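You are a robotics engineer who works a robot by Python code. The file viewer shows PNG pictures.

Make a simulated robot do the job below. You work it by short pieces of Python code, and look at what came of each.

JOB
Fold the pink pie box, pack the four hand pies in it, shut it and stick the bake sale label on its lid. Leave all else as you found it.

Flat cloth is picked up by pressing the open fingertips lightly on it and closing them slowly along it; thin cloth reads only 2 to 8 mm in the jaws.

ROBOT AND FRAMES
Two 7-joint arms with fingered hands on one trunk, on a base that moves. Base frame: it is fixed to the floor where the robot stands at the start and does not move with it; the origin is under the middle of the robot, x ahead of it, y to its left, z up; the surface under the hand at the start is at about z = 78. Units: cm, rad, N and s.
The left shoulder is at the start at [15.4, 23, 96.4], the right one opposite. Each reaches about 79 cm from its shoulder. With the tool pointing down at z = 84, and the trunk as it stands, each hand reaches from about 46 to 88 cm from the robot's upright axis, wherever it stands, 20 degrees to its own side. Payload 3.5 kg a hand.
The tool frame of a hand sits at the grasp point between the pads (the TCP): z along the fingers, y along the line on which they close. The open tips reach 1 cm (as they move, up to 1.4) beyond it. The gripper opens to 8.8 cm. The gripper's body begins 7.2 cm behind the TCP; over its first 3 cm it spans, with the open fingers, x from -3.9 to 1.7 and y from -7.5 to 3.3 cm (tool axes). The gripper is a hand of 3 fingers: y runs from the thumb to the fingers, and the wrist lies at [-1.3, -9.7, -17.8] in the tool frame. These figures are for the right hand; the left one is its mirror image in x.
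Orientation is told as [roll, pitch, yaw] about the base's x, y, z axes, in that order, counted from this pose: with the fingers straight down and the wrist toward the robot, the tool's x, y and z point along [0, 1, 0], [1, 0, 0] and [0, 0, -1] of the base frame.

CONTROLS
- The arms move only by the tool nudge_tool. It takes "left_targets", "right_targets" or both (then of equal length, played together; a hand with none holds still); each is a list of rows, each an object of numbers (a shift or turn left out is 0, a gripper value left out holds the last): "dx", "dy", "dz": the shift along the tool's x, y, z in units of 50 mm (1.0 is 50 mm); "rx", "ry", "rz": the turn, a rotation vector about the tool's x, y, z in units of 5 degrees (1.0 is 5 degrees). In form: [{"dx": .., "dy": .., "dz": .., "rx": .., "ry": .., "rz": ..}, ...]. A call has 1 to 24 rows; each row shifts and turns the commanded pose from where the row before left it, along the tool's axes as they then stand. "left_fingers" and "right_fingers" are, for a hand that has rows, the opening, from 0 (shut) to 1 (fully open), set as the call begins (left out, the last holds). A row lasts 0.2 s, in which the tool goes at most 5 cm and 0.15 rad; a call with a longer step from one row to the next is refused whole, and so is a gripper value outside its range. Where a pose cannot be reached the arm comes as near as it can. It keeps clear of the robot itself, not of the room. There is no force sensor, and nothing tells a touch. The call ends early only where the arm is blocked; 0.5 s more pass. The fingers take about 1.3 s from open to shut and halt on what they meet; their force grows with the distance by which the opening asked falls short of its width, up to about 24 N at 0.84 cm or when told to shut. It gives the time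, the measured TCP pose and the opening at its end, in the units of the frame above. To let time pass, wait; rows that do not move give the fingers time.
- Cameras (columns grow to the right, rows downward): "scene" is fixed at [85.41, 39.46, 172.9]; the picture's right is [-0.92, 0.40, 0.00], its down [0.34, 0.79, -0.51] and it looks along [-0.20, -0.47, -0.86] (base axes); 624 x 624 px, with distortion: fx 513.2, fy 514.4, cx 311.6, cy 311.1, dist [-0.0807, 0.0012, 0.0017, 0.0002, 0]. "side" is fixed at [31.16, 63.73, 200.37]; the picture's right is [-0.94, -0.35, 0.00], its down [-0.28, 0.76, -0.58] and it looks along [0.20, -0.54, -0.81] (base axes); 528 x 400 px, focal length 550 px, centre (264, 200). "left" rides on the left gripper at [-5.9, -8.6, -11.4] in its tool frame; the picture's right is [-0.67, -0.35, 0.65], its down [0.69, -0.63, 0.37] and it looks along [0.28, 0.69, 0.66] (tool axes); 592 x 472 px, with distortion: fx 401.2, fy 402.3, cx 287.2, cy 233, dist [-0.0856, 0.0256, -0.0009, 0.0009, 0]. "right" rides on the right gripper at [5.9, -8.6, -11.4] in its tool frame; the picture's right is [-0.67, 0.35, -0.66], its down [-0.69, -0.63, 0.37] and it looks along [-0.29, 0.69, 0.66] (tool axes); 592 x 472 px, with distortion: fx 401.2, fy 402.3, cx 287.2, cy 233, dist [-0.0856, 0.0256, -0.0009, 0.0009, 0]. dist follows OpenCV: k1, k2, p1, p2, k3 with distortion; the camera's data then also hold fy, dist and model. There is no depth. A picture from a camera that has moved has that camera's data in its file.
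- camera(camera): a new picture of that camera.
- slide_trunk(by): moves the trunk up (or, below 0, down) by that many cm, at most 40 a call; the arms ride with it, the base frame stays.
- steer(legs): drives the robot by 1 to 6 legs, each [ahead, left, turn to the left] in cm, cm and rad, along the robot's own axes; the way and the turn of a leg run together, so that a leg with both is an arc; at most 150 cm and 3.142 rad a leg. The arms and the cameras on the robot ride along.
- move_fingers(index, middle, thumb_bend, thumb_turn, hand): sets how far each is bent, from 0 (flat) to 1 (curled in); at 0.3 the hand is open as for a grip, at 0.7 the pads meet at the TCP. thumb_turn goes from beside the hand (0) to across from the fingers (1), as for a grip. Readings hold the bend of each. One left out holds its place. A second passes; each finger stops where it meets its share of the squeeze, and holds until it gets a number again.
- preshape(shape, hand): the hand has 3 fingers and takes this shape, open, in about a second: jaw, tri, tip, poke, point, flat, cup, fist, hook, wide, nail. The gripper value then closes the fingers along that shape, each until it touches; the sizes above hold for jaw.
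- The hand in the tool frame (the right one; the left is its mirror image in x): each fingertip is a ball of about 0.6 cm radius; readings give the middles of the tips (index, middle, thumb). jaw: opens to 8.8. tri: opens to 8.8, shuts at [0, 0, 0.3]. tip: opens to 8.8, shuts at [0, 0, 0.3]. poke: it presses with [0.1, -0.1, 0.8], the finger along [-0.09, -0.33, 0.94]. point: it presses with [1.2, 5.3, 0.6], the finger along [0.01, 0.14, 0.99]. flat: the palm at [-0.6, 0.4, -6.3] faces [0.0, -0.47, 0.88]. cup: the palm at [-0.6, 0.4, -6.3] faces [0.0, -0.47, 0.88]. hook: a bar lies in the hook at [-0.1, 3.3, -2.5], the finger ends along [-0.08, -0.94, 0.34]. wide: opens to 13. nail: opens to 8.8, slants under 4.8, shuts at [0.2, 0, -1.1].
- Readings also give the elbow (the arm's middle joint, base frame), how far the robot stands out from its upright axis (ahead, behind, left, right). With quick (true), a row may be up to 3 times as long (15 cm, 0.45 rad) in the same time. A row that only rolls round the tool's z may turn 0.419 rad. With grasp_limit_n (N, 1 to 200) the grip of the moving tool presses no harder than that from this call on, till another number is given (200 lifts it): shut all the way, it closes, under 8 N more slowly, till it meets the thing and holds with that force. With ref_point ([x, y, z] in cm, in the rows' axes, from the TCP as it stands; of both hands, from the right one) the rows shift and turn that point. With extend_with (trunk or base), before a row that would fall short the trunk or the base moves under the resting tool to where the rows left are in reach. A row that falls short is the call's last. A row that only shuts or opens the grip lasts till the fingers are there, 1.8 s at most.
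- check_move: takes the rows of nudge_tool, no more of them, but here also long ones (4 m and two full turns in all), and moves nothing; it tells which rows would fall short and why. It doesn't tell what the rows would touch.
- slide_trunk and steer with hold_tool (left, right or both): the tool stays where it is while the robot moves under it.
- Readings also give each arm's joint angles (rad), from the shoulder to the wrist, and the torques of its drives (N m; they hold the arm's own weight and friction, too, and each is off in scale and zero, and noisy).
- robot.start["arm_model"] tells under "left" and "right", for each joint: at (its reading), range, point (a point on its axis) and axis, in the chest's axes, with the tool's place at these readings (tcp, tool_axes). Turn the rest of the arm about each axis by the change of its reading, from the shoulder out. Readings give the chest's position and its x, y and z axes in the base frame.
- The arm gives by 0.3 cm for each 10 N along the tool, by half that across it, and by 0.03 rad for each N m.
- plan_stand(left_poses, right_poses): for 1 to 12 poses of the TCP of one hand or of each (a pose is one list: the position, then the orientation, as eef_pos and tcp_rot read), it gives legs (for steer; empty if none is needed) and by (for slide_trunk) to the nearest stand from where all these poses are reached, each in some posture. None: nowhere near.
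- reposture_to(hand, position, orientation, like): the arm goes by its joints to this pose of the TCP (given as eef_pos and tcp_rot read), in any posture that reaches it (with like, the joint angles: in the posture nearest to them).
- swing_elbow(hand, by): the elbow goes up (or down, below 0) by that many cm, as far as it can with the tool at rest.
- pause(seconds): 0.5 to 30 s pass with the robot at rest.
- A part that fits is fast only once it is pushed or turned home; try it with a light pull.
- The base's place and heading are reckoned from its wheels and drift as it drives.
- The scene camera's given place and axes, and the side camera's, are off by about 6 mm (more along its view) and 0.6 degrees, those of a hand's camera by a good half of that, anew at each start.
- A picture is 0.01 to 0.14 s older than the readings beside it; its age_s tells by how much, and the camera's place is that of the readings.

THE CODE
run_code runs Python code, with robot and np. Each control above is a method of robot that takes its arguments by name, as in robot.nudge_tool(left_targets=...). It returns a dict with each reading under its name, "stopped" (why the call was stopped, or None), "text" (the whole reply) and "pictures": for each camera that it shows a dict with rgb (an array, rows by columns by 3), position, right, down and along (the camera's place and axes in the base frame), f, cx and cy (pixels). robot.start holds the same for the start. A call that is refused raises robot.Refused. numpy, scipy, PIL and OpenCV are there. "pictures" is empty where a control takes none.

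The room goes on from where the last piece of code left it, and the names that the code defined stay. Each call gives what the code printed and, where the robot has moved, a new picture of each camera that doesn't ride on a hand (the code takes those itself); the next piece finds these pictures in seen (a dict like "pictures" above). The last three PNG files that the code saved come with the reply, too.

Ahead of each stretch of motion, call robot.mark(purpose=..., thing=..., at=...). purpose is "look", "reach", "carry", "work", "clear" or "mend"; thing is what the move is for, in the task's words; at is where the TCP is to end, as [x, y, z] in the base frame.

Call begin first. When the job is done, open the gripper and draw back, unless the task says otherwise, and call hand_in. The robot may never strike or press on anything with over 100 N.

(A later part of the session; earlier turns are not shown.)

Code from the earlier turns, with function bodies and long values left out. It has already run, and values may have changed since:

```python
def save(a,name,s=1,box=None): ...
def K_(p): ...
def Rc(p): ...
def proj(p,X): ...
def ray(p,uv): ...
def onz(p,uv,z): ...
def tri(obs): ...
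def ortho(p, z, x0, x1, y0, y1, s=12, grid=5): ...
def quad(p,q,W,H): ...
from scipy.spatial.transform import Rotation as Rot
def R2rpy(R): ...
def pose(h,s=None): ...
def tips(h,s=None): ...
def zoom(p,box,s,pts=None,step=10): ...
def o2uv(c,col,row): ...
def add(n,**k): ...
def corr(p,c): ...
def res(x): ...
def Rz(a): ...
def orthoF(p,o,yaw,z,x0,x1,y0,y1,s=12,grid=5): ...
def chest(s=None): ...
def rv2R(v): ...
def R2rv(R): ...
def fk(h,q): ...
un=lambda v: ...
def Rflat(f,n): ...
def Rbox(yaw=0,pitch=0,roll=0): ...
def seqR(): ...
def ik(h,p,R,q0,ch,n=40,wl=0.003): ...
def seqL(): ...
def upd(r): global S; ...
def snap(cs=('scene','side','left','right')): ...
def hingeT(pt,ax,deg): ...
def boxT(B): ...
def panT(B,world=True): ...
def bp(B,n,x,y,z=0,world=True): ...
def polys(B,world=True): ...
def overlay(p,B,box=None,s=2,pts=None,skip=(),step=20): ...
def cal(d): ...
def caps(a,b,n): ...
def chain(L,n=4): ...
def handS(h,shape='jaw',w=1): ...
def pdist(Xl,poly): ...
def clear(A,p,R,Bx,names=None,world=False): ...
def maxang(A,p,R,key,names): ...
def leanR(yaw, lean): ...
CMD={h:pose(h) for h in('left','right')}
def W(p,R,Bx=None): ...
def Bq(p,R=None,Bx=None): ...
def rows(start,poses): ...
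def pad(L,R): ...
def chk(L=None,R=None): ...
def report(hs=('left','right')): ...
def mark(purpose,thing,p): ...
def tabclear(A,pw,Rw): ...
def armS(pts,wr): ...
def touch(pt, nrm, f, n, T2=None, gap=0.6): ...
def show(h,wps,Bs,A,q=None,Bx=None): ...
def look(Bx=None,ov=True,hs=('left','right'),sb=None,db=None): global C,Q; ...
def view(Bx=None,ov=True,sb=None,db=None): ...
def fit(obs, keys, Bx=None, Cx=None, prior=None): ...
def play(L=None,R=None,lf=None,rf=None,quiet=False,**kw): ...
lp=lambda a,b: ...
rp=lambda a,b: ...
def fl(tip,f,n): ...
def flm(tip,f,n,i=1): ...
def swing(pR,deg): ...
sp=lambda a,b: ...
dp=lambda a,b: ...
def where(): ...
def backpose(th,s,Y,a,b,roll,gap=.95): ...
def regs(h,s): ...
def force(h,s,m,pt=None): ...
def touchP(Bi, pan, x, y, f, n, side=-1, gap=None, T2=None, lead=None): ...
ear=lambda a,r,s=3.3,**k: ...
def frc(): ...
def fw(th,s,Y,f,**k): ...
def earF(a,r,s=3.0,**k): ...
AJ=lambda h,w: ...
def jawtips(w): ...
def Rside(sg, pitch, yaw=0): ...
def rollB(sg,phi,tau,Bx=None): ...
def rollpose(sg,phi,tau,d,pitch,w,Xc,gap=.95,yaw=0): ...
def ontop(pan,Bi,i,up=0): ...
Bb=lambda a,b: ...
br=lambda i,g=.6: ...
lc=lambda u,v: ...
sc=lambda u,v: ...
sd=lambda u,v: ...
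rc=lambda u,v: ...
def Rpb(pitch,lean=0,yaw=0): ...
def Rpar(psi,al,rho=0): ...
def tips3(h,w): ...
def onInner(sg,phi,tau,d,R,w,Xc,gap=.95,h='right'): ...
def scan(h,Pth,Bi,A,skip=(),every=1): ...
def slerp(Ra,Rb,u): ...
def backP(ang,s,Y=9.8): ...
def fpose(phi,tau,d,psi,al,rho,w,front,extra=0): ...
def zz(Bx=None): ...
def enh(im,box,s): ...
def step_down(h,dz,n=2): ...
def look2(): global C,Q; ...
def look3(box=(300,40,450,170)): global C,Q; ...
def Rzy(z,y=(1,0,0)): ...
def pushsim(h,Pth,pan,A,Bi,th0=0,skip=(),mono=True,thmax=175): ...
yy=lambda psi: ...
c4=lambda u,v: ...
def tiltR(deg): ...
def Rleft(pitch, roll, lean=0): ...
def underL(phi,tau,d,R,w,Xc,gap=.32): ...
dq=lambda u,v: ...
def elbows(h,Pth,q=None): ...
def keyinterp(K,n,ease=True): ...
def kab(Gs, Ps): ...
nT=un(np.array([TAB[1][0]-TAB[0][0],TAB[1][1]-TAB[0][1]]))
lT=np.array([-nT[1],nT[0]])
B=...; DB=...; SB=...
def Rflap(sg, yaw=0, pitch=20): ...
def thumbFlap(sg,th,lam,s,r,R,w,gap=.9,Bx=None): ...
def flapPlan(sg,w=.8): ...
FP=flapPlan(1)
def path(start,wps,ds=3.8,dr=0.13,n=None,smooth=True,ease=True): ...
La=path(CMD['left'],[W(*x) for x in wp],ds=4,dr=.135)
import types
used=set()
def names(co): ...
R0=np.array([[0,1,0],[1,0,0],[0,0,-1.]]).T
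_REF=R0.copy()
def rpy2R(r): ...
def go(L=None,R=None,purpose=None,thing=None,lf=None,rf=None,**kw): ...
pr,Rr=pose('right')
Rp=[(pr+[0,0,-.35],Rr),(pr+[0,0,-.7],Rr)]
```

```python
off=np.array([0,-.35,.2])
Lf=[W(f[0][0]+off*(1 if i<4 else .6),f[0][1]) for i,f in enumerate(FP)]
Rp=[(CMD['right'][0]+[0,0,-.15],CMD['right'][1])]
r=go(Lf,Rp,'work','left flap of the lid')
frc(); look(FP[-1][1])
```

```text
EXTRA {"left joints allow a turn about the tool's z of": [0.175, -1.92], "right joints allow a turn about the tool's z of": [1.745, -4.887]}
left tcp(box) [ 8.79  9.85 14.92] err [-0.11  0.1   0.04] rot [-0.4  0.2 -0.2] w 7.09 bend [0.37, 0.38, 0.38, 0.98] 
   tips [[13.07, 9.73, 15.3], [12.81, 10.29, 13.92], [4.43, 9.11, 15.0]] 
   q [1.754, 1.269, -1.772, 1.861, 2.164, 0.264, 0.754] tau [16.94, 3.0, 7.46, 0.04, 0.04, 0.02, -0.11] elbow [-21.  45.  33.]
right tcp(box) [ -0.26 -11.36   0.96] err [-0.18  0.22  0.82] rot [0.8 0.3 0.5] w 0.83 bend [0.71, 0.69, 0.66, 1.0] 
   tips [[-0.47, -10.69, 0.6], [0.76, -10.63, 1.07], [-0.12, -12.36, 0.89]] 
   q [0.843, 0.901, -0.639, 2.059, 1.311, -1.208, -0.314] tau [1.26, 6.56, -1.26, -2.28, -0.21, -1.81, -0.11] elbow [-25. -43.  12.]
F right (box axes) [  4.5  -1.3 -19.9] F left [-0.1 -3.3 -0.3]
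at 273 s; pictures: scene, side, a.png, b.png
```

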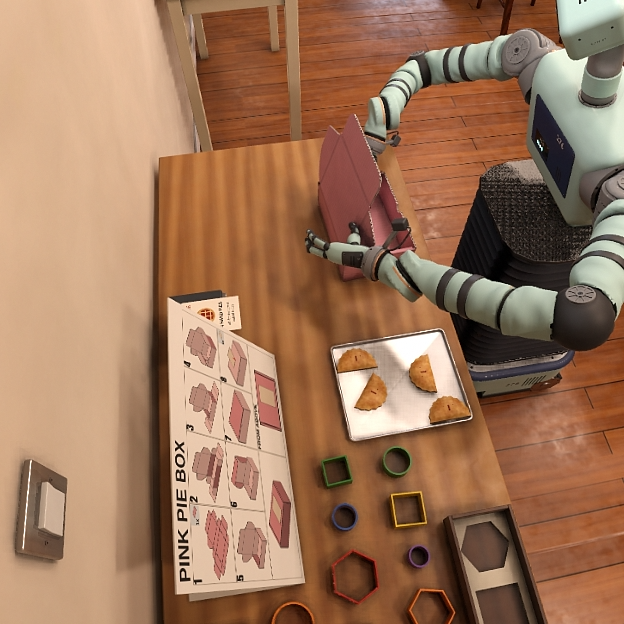

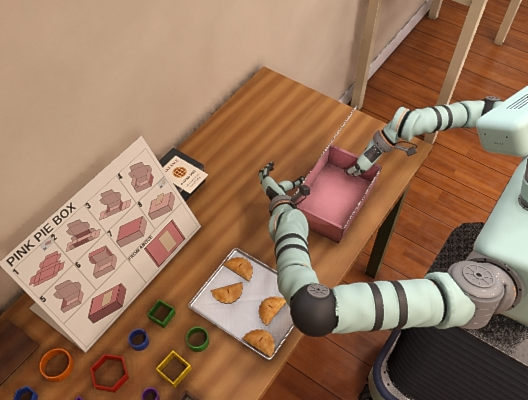

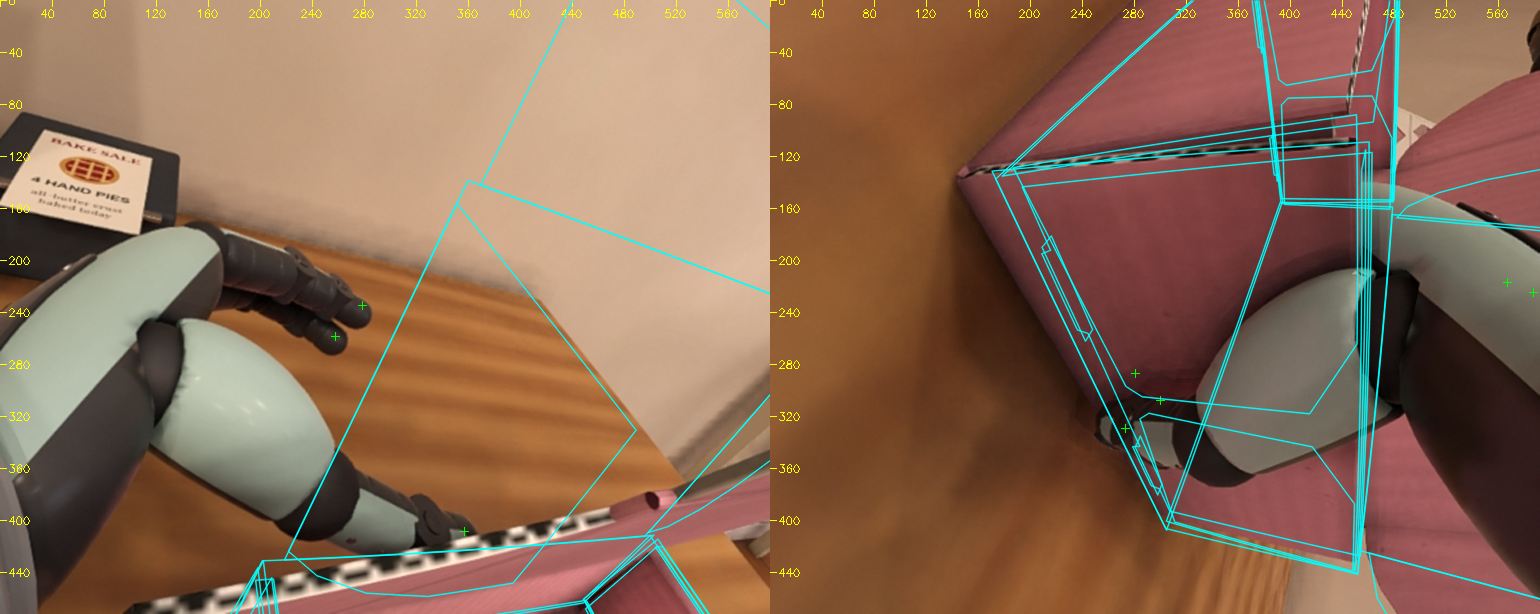

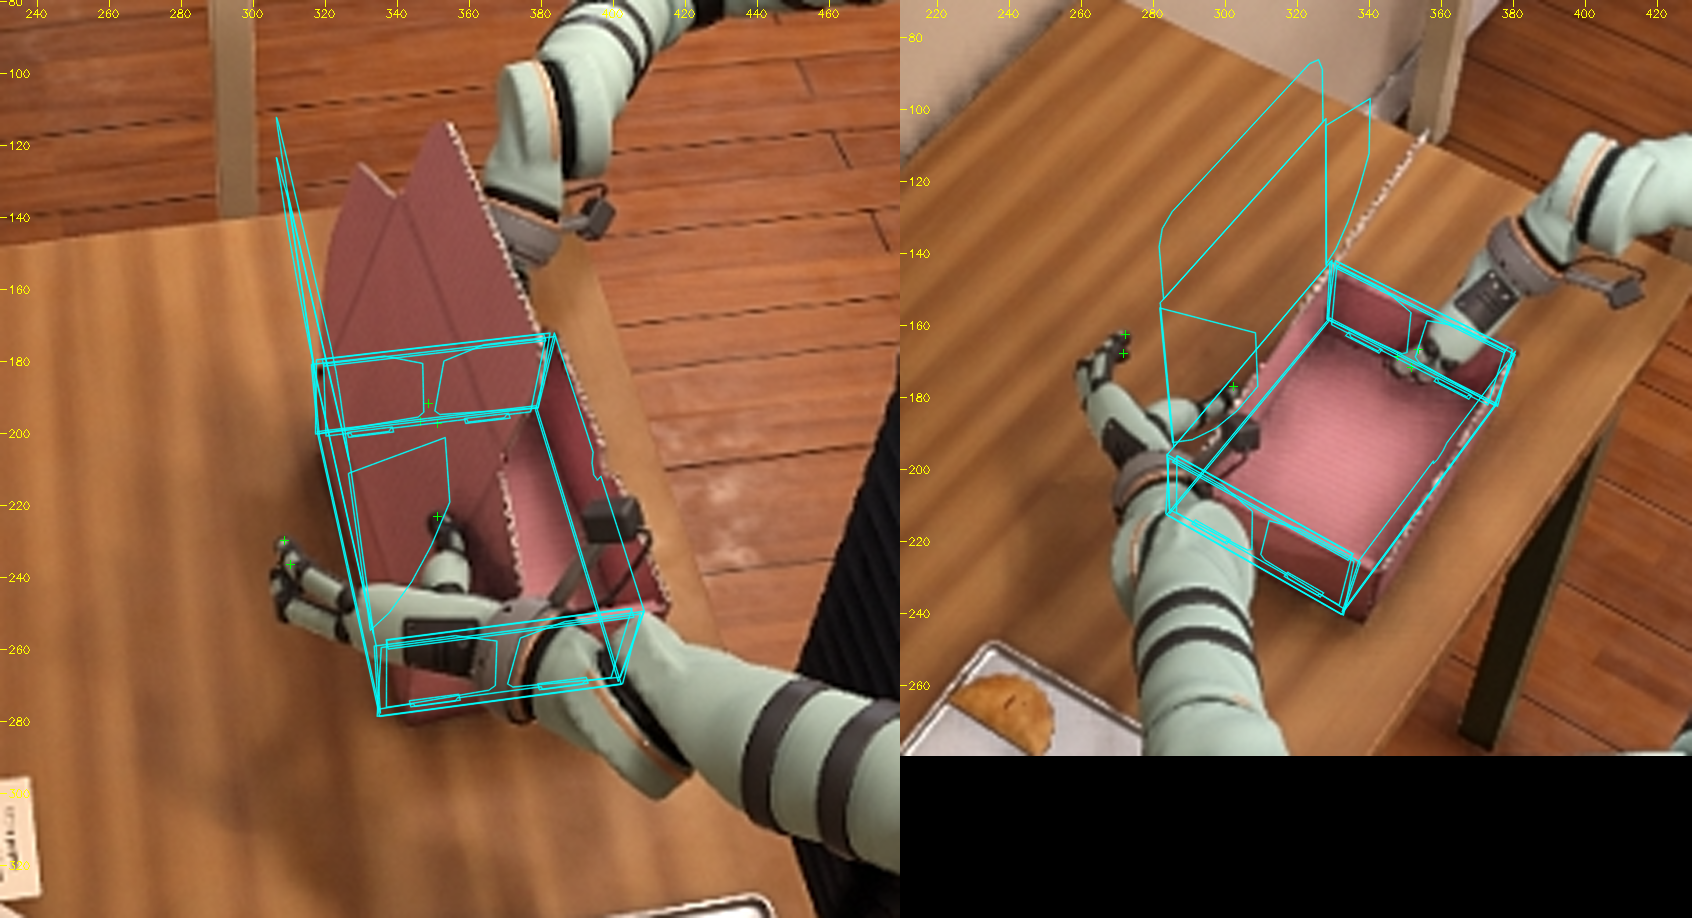

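```python
def step1():
    Rp_=Rflap(1,-65,20); t=tips3('left',.8)[2]
    wl=[(np.array([14.3,10.6,14.7]),Rflap(1,-6,20))]
    L=path(CMD['left'],[W(*x) for x in wl],n=5)
    r=go(L,None,'mend','lid of the pie box',quiet=True)
    wl=[(np.array([15.3,17.5,14.5]),Rflap(1,-28,20)),(np.array([10.3,19.6,14.5])-Rp_@t,Rp_)]
    L=path(CMD['left'],[W(*x) for x in wl])
    p,R=Bq(*pose('right')); Rf=Rzy(np.array([np.sin(np.radians(18)),0,-np.cos(np.radians(18))]),np.array([0,1.,0]))
    wr=[(p-R[:,2]*8.6,R),(np.array([-3.6,-7,9.3]),slerp(R,Rf,.5)),(np.array([-2.,-1.8,6.5]),Rf)]
    Rr_=[pose('right')]+path(pose('right'),[W(*x) for x in wr])
    scan('left',L,B,AJ('left',.8),every=2); scan('right',Rr_,B,AJ('right',.25))
    return L,Rr_,Rf
L_,R_,Rfloor=step1()
r=chk(L_,R_)
```

```text
EXTRA {"left joints allow a turn about the tool's z of": [0.0, -1.92]}
0 [14.7 12.2 14.6] [('flL', (0.86, 26)), ('lid', (1.49, 35))] tab 13.32 ik 0.0 [ 1.6  1.2 -1.6  1.6  2.1  0.1  0.9]
2 [15.4 16.8 14.5] [('flL', (1.5, 29)), ('lid', (4.61, 35))] tab 13.19 ik 0.0 [ 1.9  1.2 -2.   1.7  2.5  0.5  0.6]
4 [14.6 19.9 14.5] [('flL', (1.75, 31)), ('lid', (6.47, 35))] tab 13.18 ik 0.0 [ 2.   1.2 -2.2  1.9  2.7  0.9  0.3]
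6 [13.4 22.4 14.5] [('flL', (2.35, 33)), ('lid', (7.93, 35))] tab 13.21 ik 0.0 [ 2.   1.2 -2.1  2.   2.8  1.2  0. ]
8 [11.9 23.4 14.6] [('flL', (2.41, 34)), ('lid', (8.43, 35))] tab 13.25 ik 0.0 [ 1.8  1.2 -1.8  2.1  2.8  1.6 -0.2]
0 [ -0.3 -11.4   1. ] [('sR', (-0.5, 37)), ('iR', (-0.5, 37))] tab 0.05 ik 0.0 [ 0.8  0.9 -0.6  2.   1.3 -1.2 -0.3]
1 [ -1.5 -11.6   2.4] [('iR', (0.41, 23)), ('eFR', (0.81, 23))] tab 1.53 ik 0.0 [ 0.8  0.9 -0.6  2.1  1.3 -1.2 -0.3]
2 [ -3.3 -11.8   5.1] [('iR', (0.2, 23)), ('eFR', (0.64, 23))] tab 4.2 ik 0.0 [ 0.9  1.  -0.6  2.2  1.4 -1.3 -0.2]
3 [ -4.6 -11.2   8. ] [('oR', (0.82, 35)), ('sR', (0.82, 35))] tab 7.05 ik 0.0 [ 0.9  1.  -0.6  2.3  1.4 -1.4 -0.1]
4 [-4.1 -8.5  9.1] [('sR', (1.37, 35)), ('iR', (1.37, 35))] tab 8.27 ik 0.0 [ 1.1  0.9 -0.6  2.2  1.5 -1.4 -0. ]
5 [-3.2 -5.5  9.1] [('sR', (3.49, 35)), ('iR', (3.49, 35))] tab 8.22 ik 0.0 [ 1.1  0.9 -0.7  2.1  1.6 -1.4  0. ]
6 [-2.3 -2.8  7.5] [('front', (4.15, 5)), ('sR', (5.35, 31))] tab 6.69 ik 0.0 [ 1.2  0.8 -0.7  2.   1.6 -1.4 -0. ]
7 [-2.  -1.8  6.5] [('front', (3.97, 3)), ('base', (5.48, 11))] tab 5.71 ik 0.0 [ 1.2  0.7 -0.8  1.9  1.6 -1.4 -0. ]
every row is in reach
left fingertips at the last pose, as now bent (base frame): [[65.8, -3.9, 93.4], [65.3, -3.6, 92.1], [60.2, -10.2, 92.9]]
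right fingertips at the last pose, as now bent (base frame): [[42.8, -27.3, 84.8], [44.1, -27.5, 85.1], [42.8, -29.0, 84.9]]
at 275 s; pictures: scene, side
```

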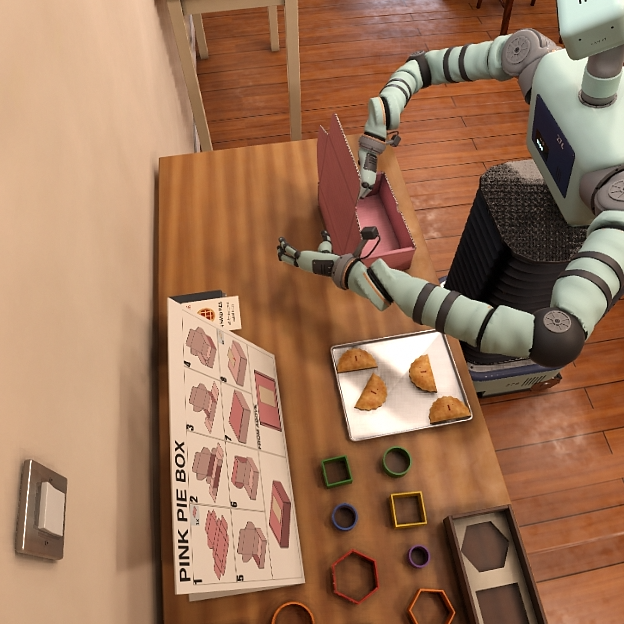

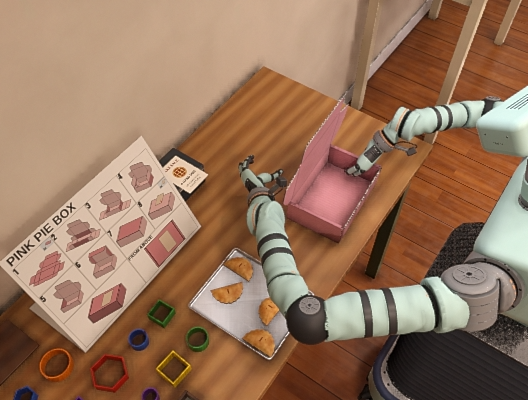

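```python
Bg={**B,'yaw':B['yaw']+3.8,'lid':15}; Bg['x']+=-.8*nT[0]; Bg['y']+=-.8*nT[1]
look(Bg)
```

```text
at 275 s; pictures: a.png, b.png
```

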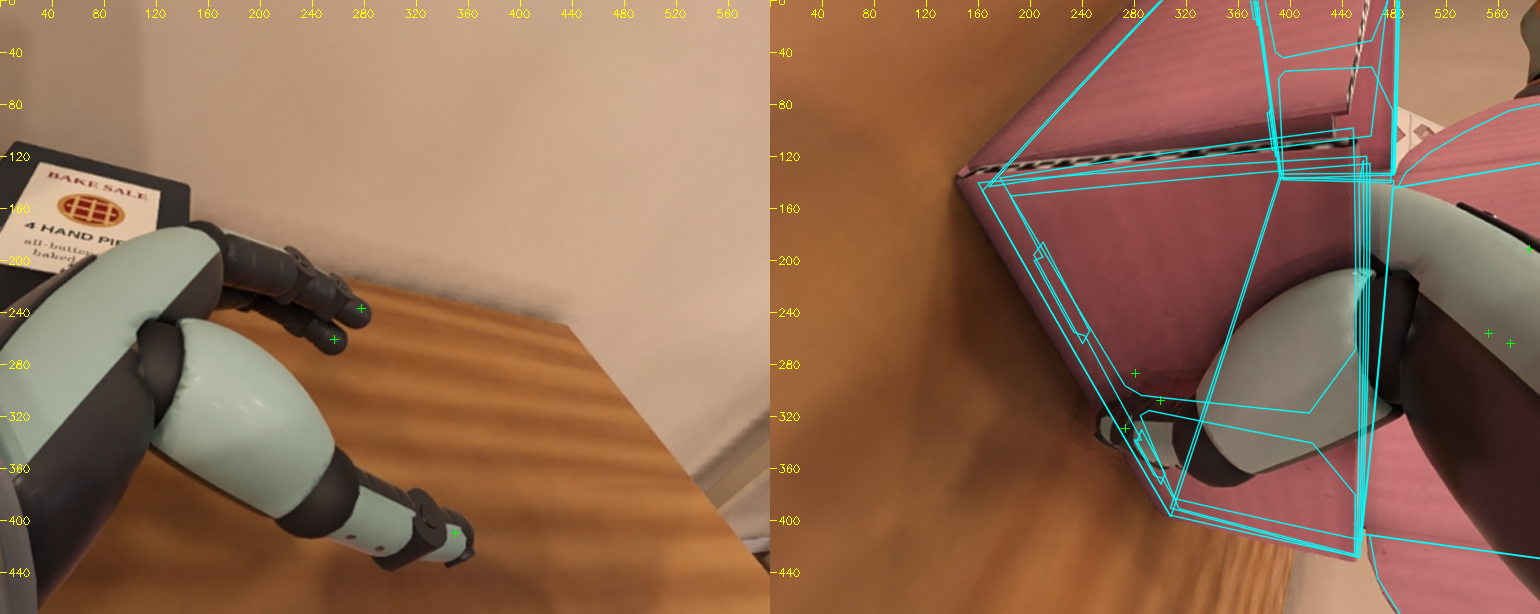

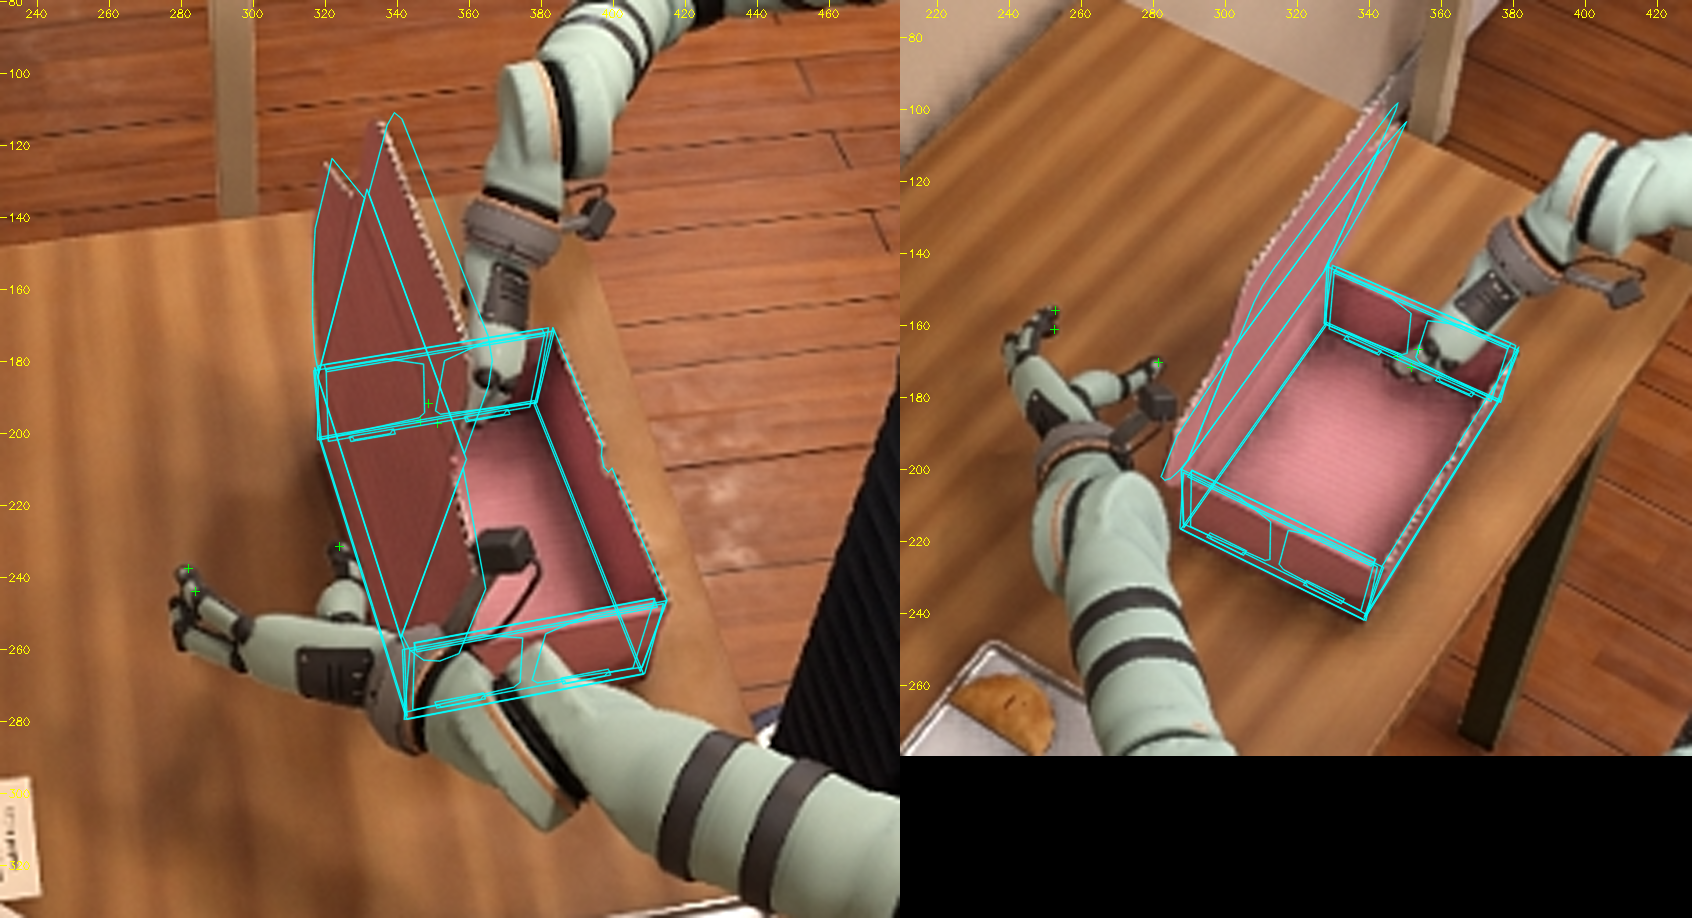

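```python
def s2(x,y): return np.array([SB[0]+x/3.6,SB[1]+y/3.6])
def d2(x,y): return np.array([DB[0]+(x-900)/3.6,DB[1]+y/3.6])
Bg={**B,'yaw':B['yaw']+3.5,'lid':10.5,'back':88}; Bg['x']+=-.85*nT[0]+.3*lT[0]; Bg['y']+=-.85*nT[1]+.3*lT[1]
view(Bg)
```

```text
at 275 s; pictures: a.png, b.png
```

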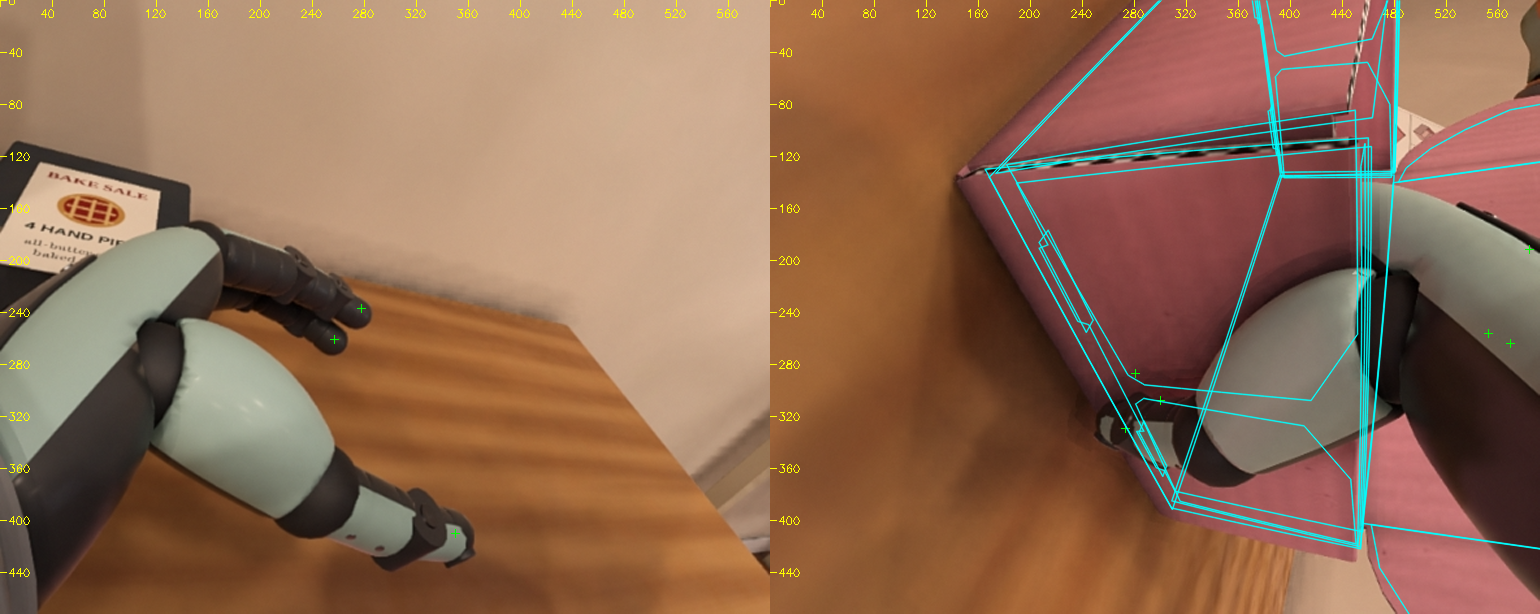

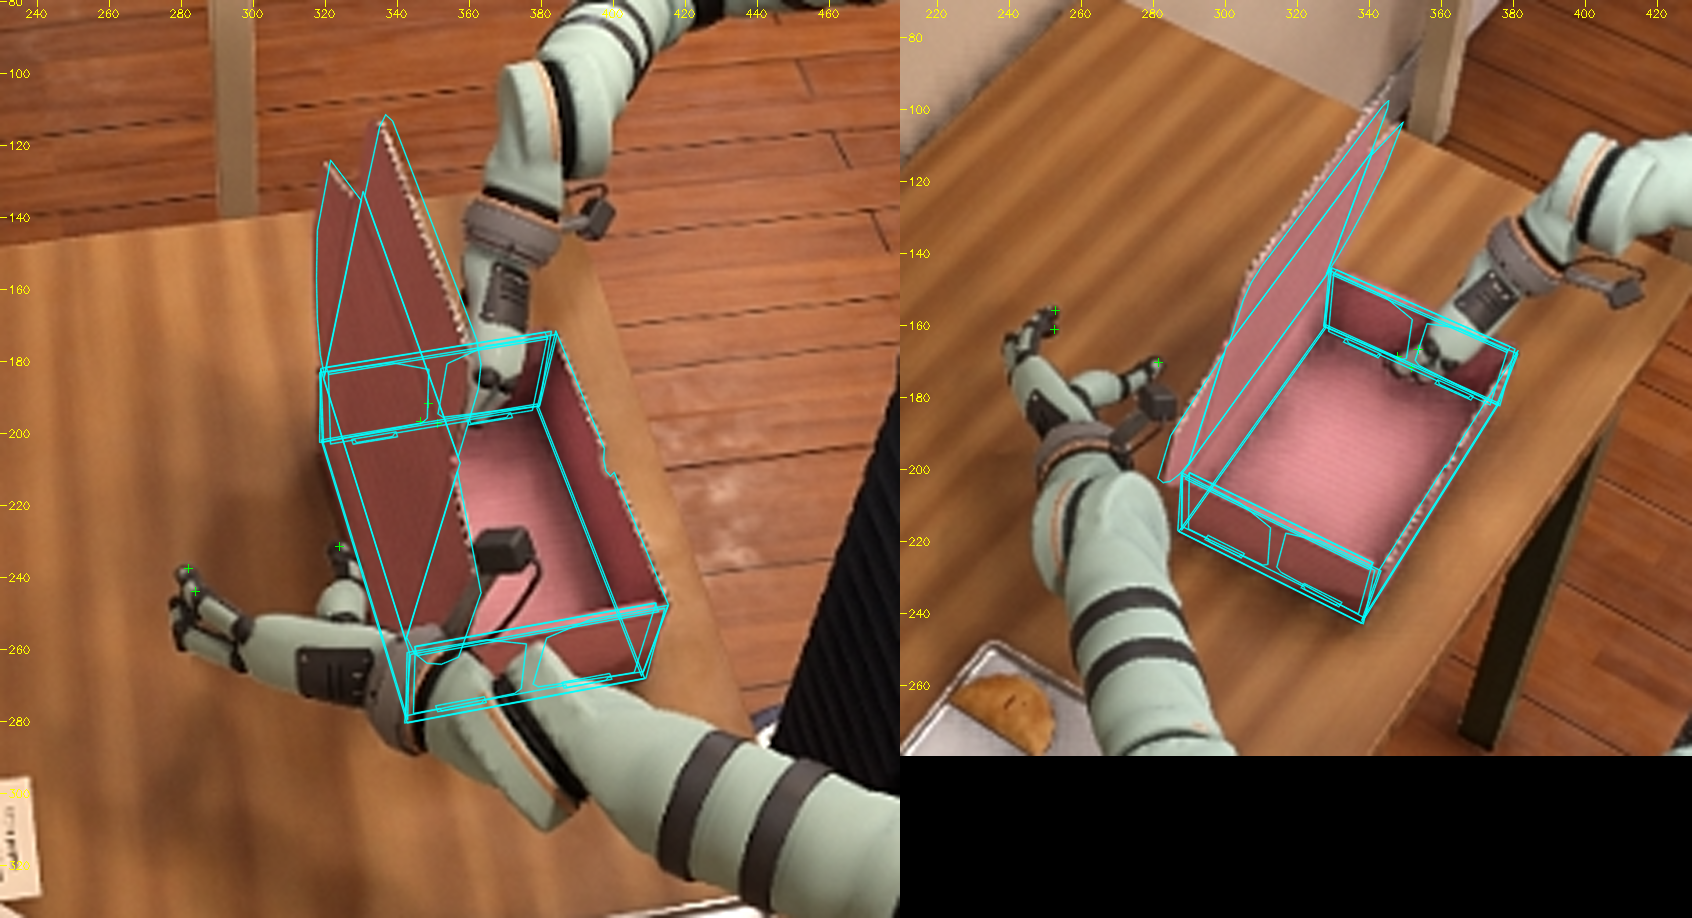

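```python
Bo=dict(B)
B={**B,'yaw':B['yaw']+3.7,'lid':9.5,'back':88,'flL':9}; B['x']+=-.8*nT[0]+.15*lT[0]; B['y']+=-.8*nT[1]+.15*lT[1]
def paddle(sg,th,lam,gam,w=.8,r=7.7,back=1.35,Bx=None):
    h='left' if sg>0 else 'right'; n='flL' if sg>0 else 'flR'; Bi={**(Bx or B),n:th}; Bi['lid']=Bi['lid']+lam
    R=Rflap(sg,-gam,20); A=AJ(h,w); t=tips3(h,w)[2]
    E=(panT(Bi,False)[n]@[14.7+r+.45,sg*17.0,-.1,1])[:3]
    p=E+R[:,1]*1.5+R[:,2]*back-R@t
    for _ in range(4): p=p-R[:,1]*(clear(A,p,R,Bi,[n])[n][0]-.1)
    return (p,R),Bi
def flapPlan2(sg,th0=9,lam0=0,w=.8):
    o=[]; L=lambda th:np.interp(th,[th0,th0+12,45,60,90,118,143],[0,3+lam0,3+lam0,lam0,lam0-5,lam0-18,lam0-32])
    for th in [th0,th0+9,30,43,56]: o.append(paddle(sg,th,L(th),65,w))
    (p,R),Bi=o[-1]; h='left' if sg>0 else 'right'; T=panT(Bi,False)['flL' if sg>0 else 'flR']
    x=(p+R@tips3(h,w)[2]-T[:3,3])@T[:3,:3]; r,s=x[0]-14.7,abs(x[1])-10.65; print('tip on flap',r,s,x[2])
    for th in [70,84,98,110,121,131,139,145]:
        gam=np.interp(th,[56,145],[65,55]); o.append(thumbFlap(sg,th,L(th),s-.6*np.radians(th-62+65-gam),r,Rflap(sg,-gam,20),w))
    return o
FP=flapPlan2(1); show('left',[f[0] for f in FP],[f[1] for f in FP],AJ('left',.8))
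def step2():
    s0=FP[0][0]; pre=s0[0]+s0[1][:,1]*1.6
    wl=[(np.array([15.,17.5,14.6]),Rflap(1,-28,20)),(pre,s0[1])]
    L=path(CMD['left'],[W(*x) for x in wl])
    p,R=Bq(*pose('right'))
    wr=[(p-R[:,2]*8.6,R),(np.array([-3.6,-7,9.3]),slerp(R,Rfloor,.5)),(np.array([-2.,-1.8,6.5]),Rfloor)]
    Rr_=[pose('right')]+path(pose('right'),[W(*x) for x in wr])
    scan('left',L,B,AJ('left',.8),every=2); scan('right',Rr_,B,AJ('right',.28))
    return L,Rr_
L_,R_=step2()
Rend=W(np.array([-.5,-1,.4]),Rfloor)
r=chk(L_+[W(*f[0]) for f in FP],R_+[Rend])
```

```text
tip on flap 7.483213148247945 5.27755010562494 -0.9637977300187306
[ 8.8 20.9 14.5] [('flL', (0.1, 33)), ('lid', (5.71, 35)), ('oL', (8.44, 35))] tab (13.21, 23) ik 0.0 [ 1.7  1.2 -1.7  2.2  2.7  1.9 -0.4]
[ 7.6 20.6 14.3] [('flL', (0.1, 33)), ('lid', (5.51, 35)), ('oL', (8.11, 35))] tab (12.96, 23) ik 0.0 [ 1.6  1.2 -1.6  2.3  2.6  2.  -0.5]
[ 6.3 20.1 14. ] [('flL', (0.1, 33)), ('lid', (5.24, 35)), ('oL', (7.59, 35))] tab (12.7, 23) ik 0.0 [ 1.6  1.2 -1.6  2.3  2.5  2.1 -0.6]
[ 5.2 19.2 13.8] [('flL', (0.1, 33)), ('lid', (4.96, 35)), ('oL', (6.97, 35))] tab (12.49, 23) ik 0.0 [ 1.5  1.2 -1.5  2.4  2.5  2.2 -0.6]
[ 4.5 18.1 13.9] [('flL', (0.1, 33)), ('lid', (4.7, 35)), ('oL', (6.6, 35))] tab (12.57, 23) ik 0.0 [ 1.5  1.1 -1.5  2.4  2.4  2.3 -0.7]
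[ 4.2 17.  14. ] [('flL', (0.11, 35)), ('lid', (4.59, 35)), ('oL', (6.41, 35))] tab (12.7, 23) ik 0.0 [ 1.5  1.1 -1.5  2.4  2.4  2.3 -0.8]
[ 4.3 15.7 14.2] [('flL', (0.12, 35)), ('lid', (4.43, 35)), ('oL', (6.47, 35))] tab (12.9, 23) ik 0.0 [ 1.4  1.1 -1.4  2.4  2.4  2.3 -0.8]
[ 5.  14.5 14.6] [('flL', (0.13, 35)), ('lid', (4.27, 35)), ('sL', (6.87, 35))] tab (13.31, 23) ik 0.0 [ 1.4  1.  -1.3  2.3  2.4  2.2 -0.8]
[ 6.1 13.4 15. ] [('flL', (0.14, 35)), ('lid', (4.05, 35)), ('sL', (7.37, 35))] tab (13.71, 23) ik 0.0 [ 1.3  1.  -1.2  2.3  2.4  2.2 -0.9]
[ 7.3 12.6 15.3] [('flL', (0.15, 35)), ('lid', (3.69, 35)), ('tuck', (7.47, 11))] tab (13.96, 23) ik 0.0 [ 1.3  1.  -1.1  2.2  2.4  2.1 -0.9]
[ 8.6 11.9 15.4] [('flL', (0.16, 35)), ('lid', (3.25, 35)), ('tuck', (6.65, 11))] tab (14.04, 23) ik 0.0 [ 1.2  0.9 -1.   2.2  2.5  2.  -1. ]
[ 9.7 11.4 15.3] [('flL', (0.16, 35)), ('lid', (2.82, 35)), ('tuck', (6.06, 11))] tab (13.97, 23) ik 0.0 [ 1.2  0.9 -1.   2.1  2.5  1.9 -1. ]
[10.3 11.1 15.1] [('flL', (0.16, 35)), ('lid', (2.47, 35)), ('tuck', (5.74, 11))] tab (13.83, 23) ik 0.0 [ 1.1  0.8 -0.9  2.1  2.5  1.9 -1.1]
0 [15.8 11.  14.7] [('flL', (2.86, 41)), ('lid', (4.07, 35))] tab 13.36 ik 0.0 [ 1.6  1.2 -1.6  1.6  2.1  0.1  0.8]
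2 [15.3 15.6 14.6] [('flL', (4.26, 27)), ('lid', (5.02, 35))] tab 13.31 ik 0.0 [ 1.9  1.3 -2.   1.8  2.5  0.5  0.5]
4 [14.6 18.7 14.6] [('flL', (3.86, 29)), ('lid', (6.43, 35))] tab 13.27 ik 0.0 [ 2.   1.3 -2.1  2.   2.7  0.9  0.3]
6 [12.8 21.  14.6] [('flL', (3.12, 30)), ('lid', (7.17, 35))] tab 13.24 ik 0.0 [ 2.   1.3 -2.1  2.1  2.8  1.2  0. ]
8 [10.2 22.2 14.5] [('flL', (1.98, 31)), ('lid', (7.28, 35))] tab 13.22 ik 0.0 [ 1.8  1.3 -1.8  2.2  2.8  1.7 -0.3]
9 [ 9.5 22.3 14.5] [('flL', (1.68, 33)), ('lid', (7.22, 35))] tab 13.21 ik 0.0 [ 1.7  1.3 -1.7  2.2  2.7  1.9 -0.4]
0 [ -0.2 -11.5   1. ] [('sR', (-0.46, 37)), ('iR', (-0.46, 37))] tab 0.05 ik 0.0 [ 0.8  0.9 -0.6  2.   1.3 -1.2 -0.3]
1 [ -1.4 -11.7   2.5] [('iR', (0.4, 23)), ('oR', (0.71, 25))] tab 1.54 ik 0.0 [ 0.8  0.9 -0.6  2.1  1.3 -1.2 -0.3]
2 [ -3.2 -11.8   5.1] [('iR', (0.3, 23)), ('eFR', (0.74, 23))] tab 4.21 ik 0.0 [ 0.9  1.  -0.6  2.2  1.4 -1.3 -0.2]
3 [ -4.5 -11.1   7.9] [('oR', (0.83, 35)), ('sR', (0.83, 35))] tab 7.03 ik 0.0 [ 0.9  1.  -0.6  2.3  1.4 -1.4 -0.1]
4 [-4.  -8.5  9.1] [('sR', (1.35, 35)), ('iR', (1.35, 35))] tab 8.26 ik 0.0 [ 1.   1.  -0.6  2.2  1.6 -1.4 -0. ]
5 [-3.2 -5.5  9.1] [('sR', (3.4, 35)), ('iR', (3.4, 35))] tab 8.22 ik 0.0 [ 1.1  0.9 -0.7  2.1  1.6 -1.4 -0. ]
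6 [-2.3 -2.8  7.5] [('front', (4.15, 5)), ('sR', (5.28, 31))] tab 6.69 ik 0.0 [ 1.2  0.8 -0.7  2.   1.6 -1.4 -0.1]
7 [-2.  -1.8  6.5] [('front', (3.97, 3)), ('base', (5.49, 11))] tab 5.72 ik 0.0 [ 1.2  0.7 -0.8  1.9  1.6 -1.4 -0.1]
every row is in reach
left fingertips at the last pose, as now bent (base frame): [[60.2, -14.7, 94.0], [59.7, -14.3, 92.7], [54.0, -20.3, 93.5]]
right fingertips at the last pose, as now bent (base frame): [[43.7, -26.7, 78.7], [45.0, -26.7, 79.0], [43.9, -28.3, 78.8]]
at 275 s; pictures: scene, side
```

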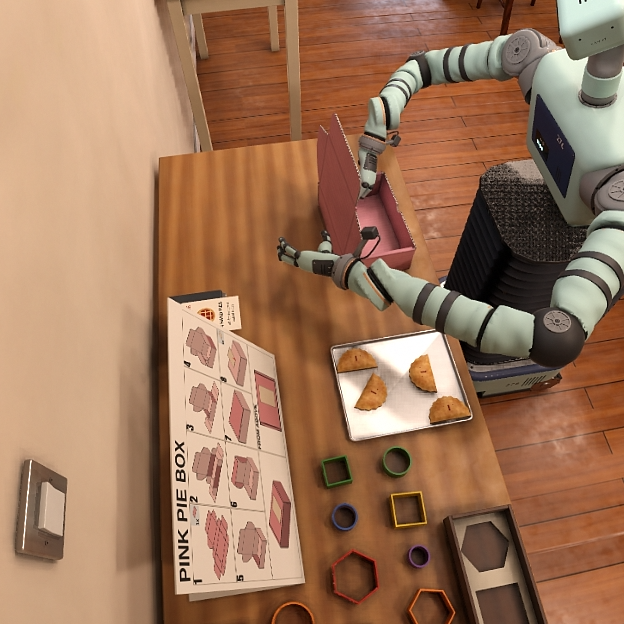

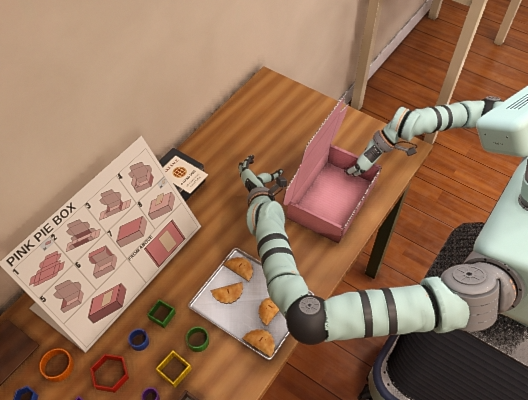

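```python
mark('reach','floor of the pie box, to hold it still',Rend[0])
r=go(L_[:8],R_,rf=.28,quiet=True)
if r and not r['stopped']:
    Rd=path(CMD['right'],[W(np.array([-.6,-1.1,1.5]),Rfloor)],n=3)+[W(np.array([-.5,-1,.9]),Rfloor),W(np.array([-.5,-1,.3]),Rfloor)]
    r=go(L_[8:],Rd,rf=0,grasp_limit_n=200)
frc(); look()
```

```text
EXTRA {"left joints allow a turn about the tool's z of": [4.538, 0.0], "right joints allow a turn about the tool's z of": [2.269, -4.189]}
EXTRA {"left joints allow a turn about the tool's z of": [4.189, 0.0], "right joints allow a turn about the tool's z of": [2.094, -4.014]}
left tcp(box) [ 9.4  22.52 14.57] err [-0.12  0.21  0.04] rot [-0.   0.1 -0.3] w 7.15 bend [0.38, 0.38, 0.38, 0.98] 
   tips [[11.66, 25.94, 14.88], [11.09, 26.2, 13.58], [7.86, 18.6, 14.46]] 
   q [2.011, 1.206, -2.094, 2.25, 2.78, 1.812, -0.127] tau [15.14, 1.74, 6.65, -0.64, -0.12, -0.07, 0.06] elbow [-16.  43.  37.]
right tcp(box) [-0.43 -0.76  1.01] err [0.07 0.24 0.71] rot [ 0.5 -0.2  0.1] w 0.01 bend [0.69, 0.71, 0.7, 1.0] 
   tips [[-0.65, -0.23, 0.51], [0.57, -0.42, 0.93], [-0.28, -1.28, 0.67]] 
   q [1.089, 0.653, -0.791, 1.836, 1.52, -1.333, -0.225] tau [2.86, 6.0, -2.55, -1.35, 0.19, -2.26, -0.02] elbow [-20. -34.  12.]
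F right (box axes) [ -1.9  -4.1 -20. ] F left [ 1.  -0.1 -0.4]
at 278 s; pictures: scene, side, a.png, b.png
```

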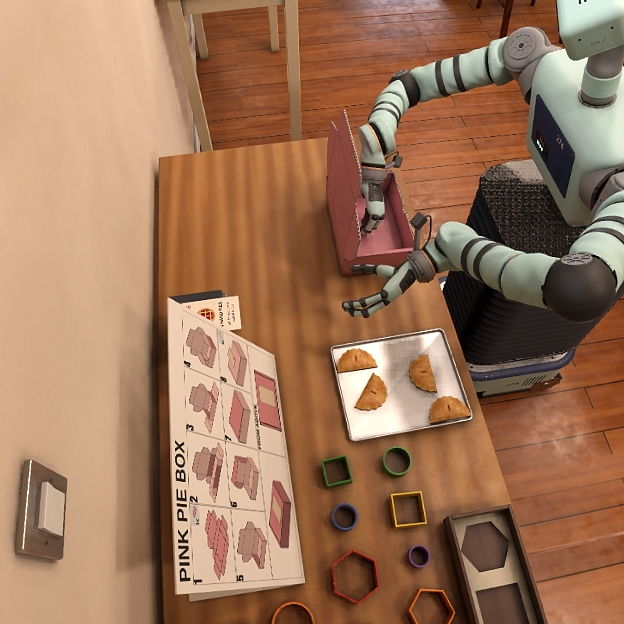

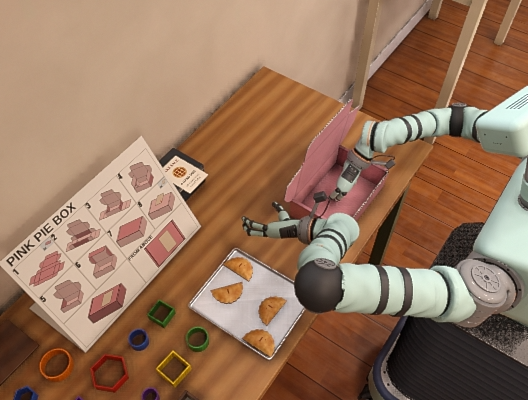

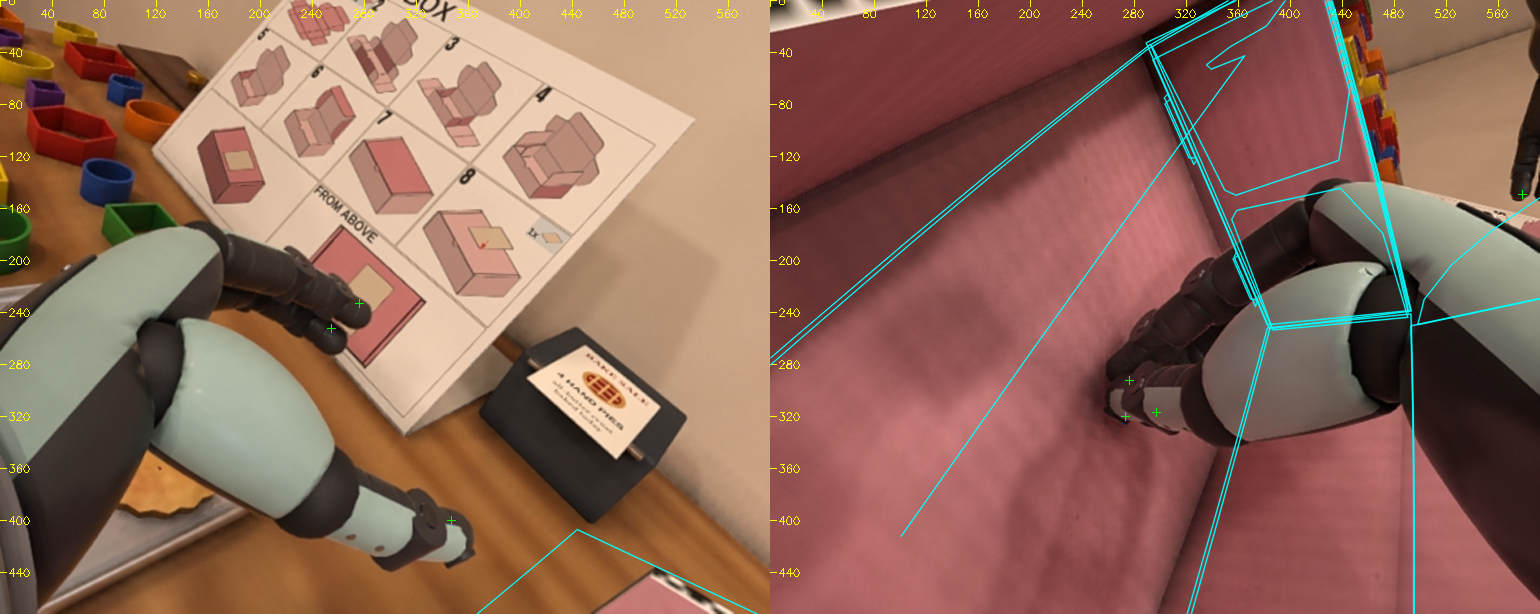

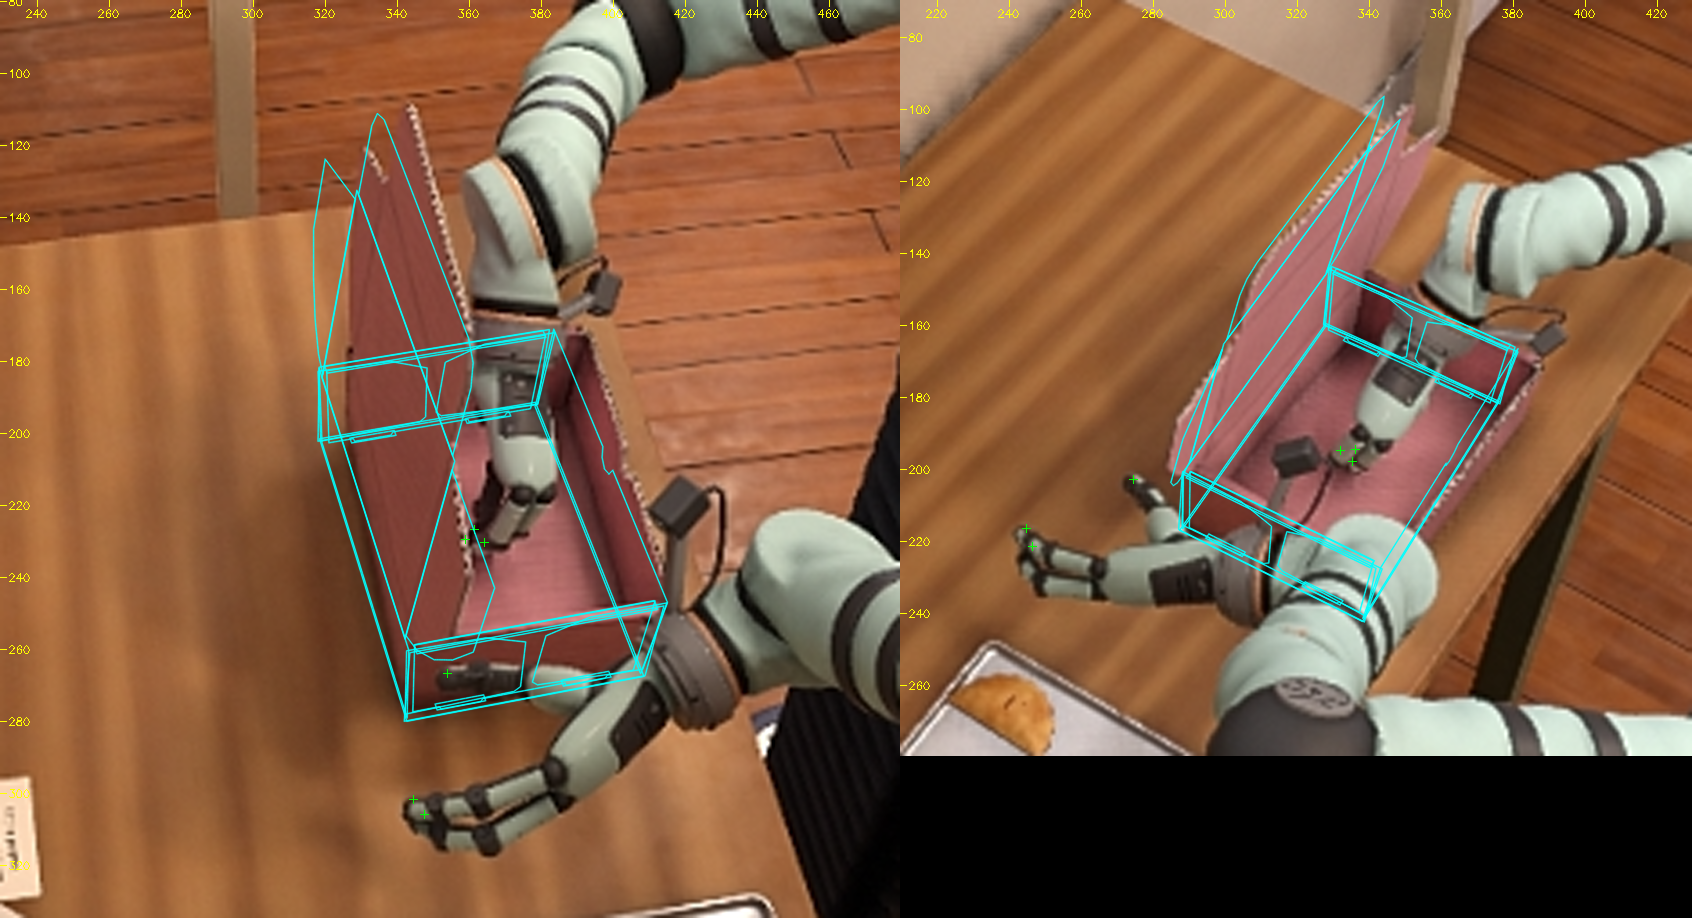

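```python
d2=lambda a,b:(DB[0]+(a-900+.5)/3.6-.5,DB[1]+(b+.5)/3.6-.5)
obs=[('scene','front',-14.78,-11.5,sp(586,335)),('scene','flR',26.8,-17,sp(367,148)),('scene','lid',29.6,-10.65,sp(385,183)),
('side','front',-14.78,-11.5,d2(1542,365)),('side','back',14.7,-11.5,d2(1366,272)),('side','flR',26.8,-17,d2(1437,130)),('scene','flL',26.8,17,sp(468,572)),('scene','base',7.62,11.8,sp(406,703),-.2),('scene','tuck',35.6,-9.7,sp(411,105))]
B=fit(obs,['x','y','yaw','lid','flL']); view()
```

```text
{'x': np.float64(43.37), 'y': np.float64(-26.32), 'yaw': np.float64(-16.18), 'lid': np.float64(9.55), 'flL': np.float64(2.24)} res [ 2.2 -2.9 -1.  -1.8  2.3 -3.7  0.4  0.7 -2.8 -0.8  0.  -1.9  0.2  3.9
 -0.8  3.8 -0.6 -2.5]
at 278 s; pictures: a.png, b.png
```

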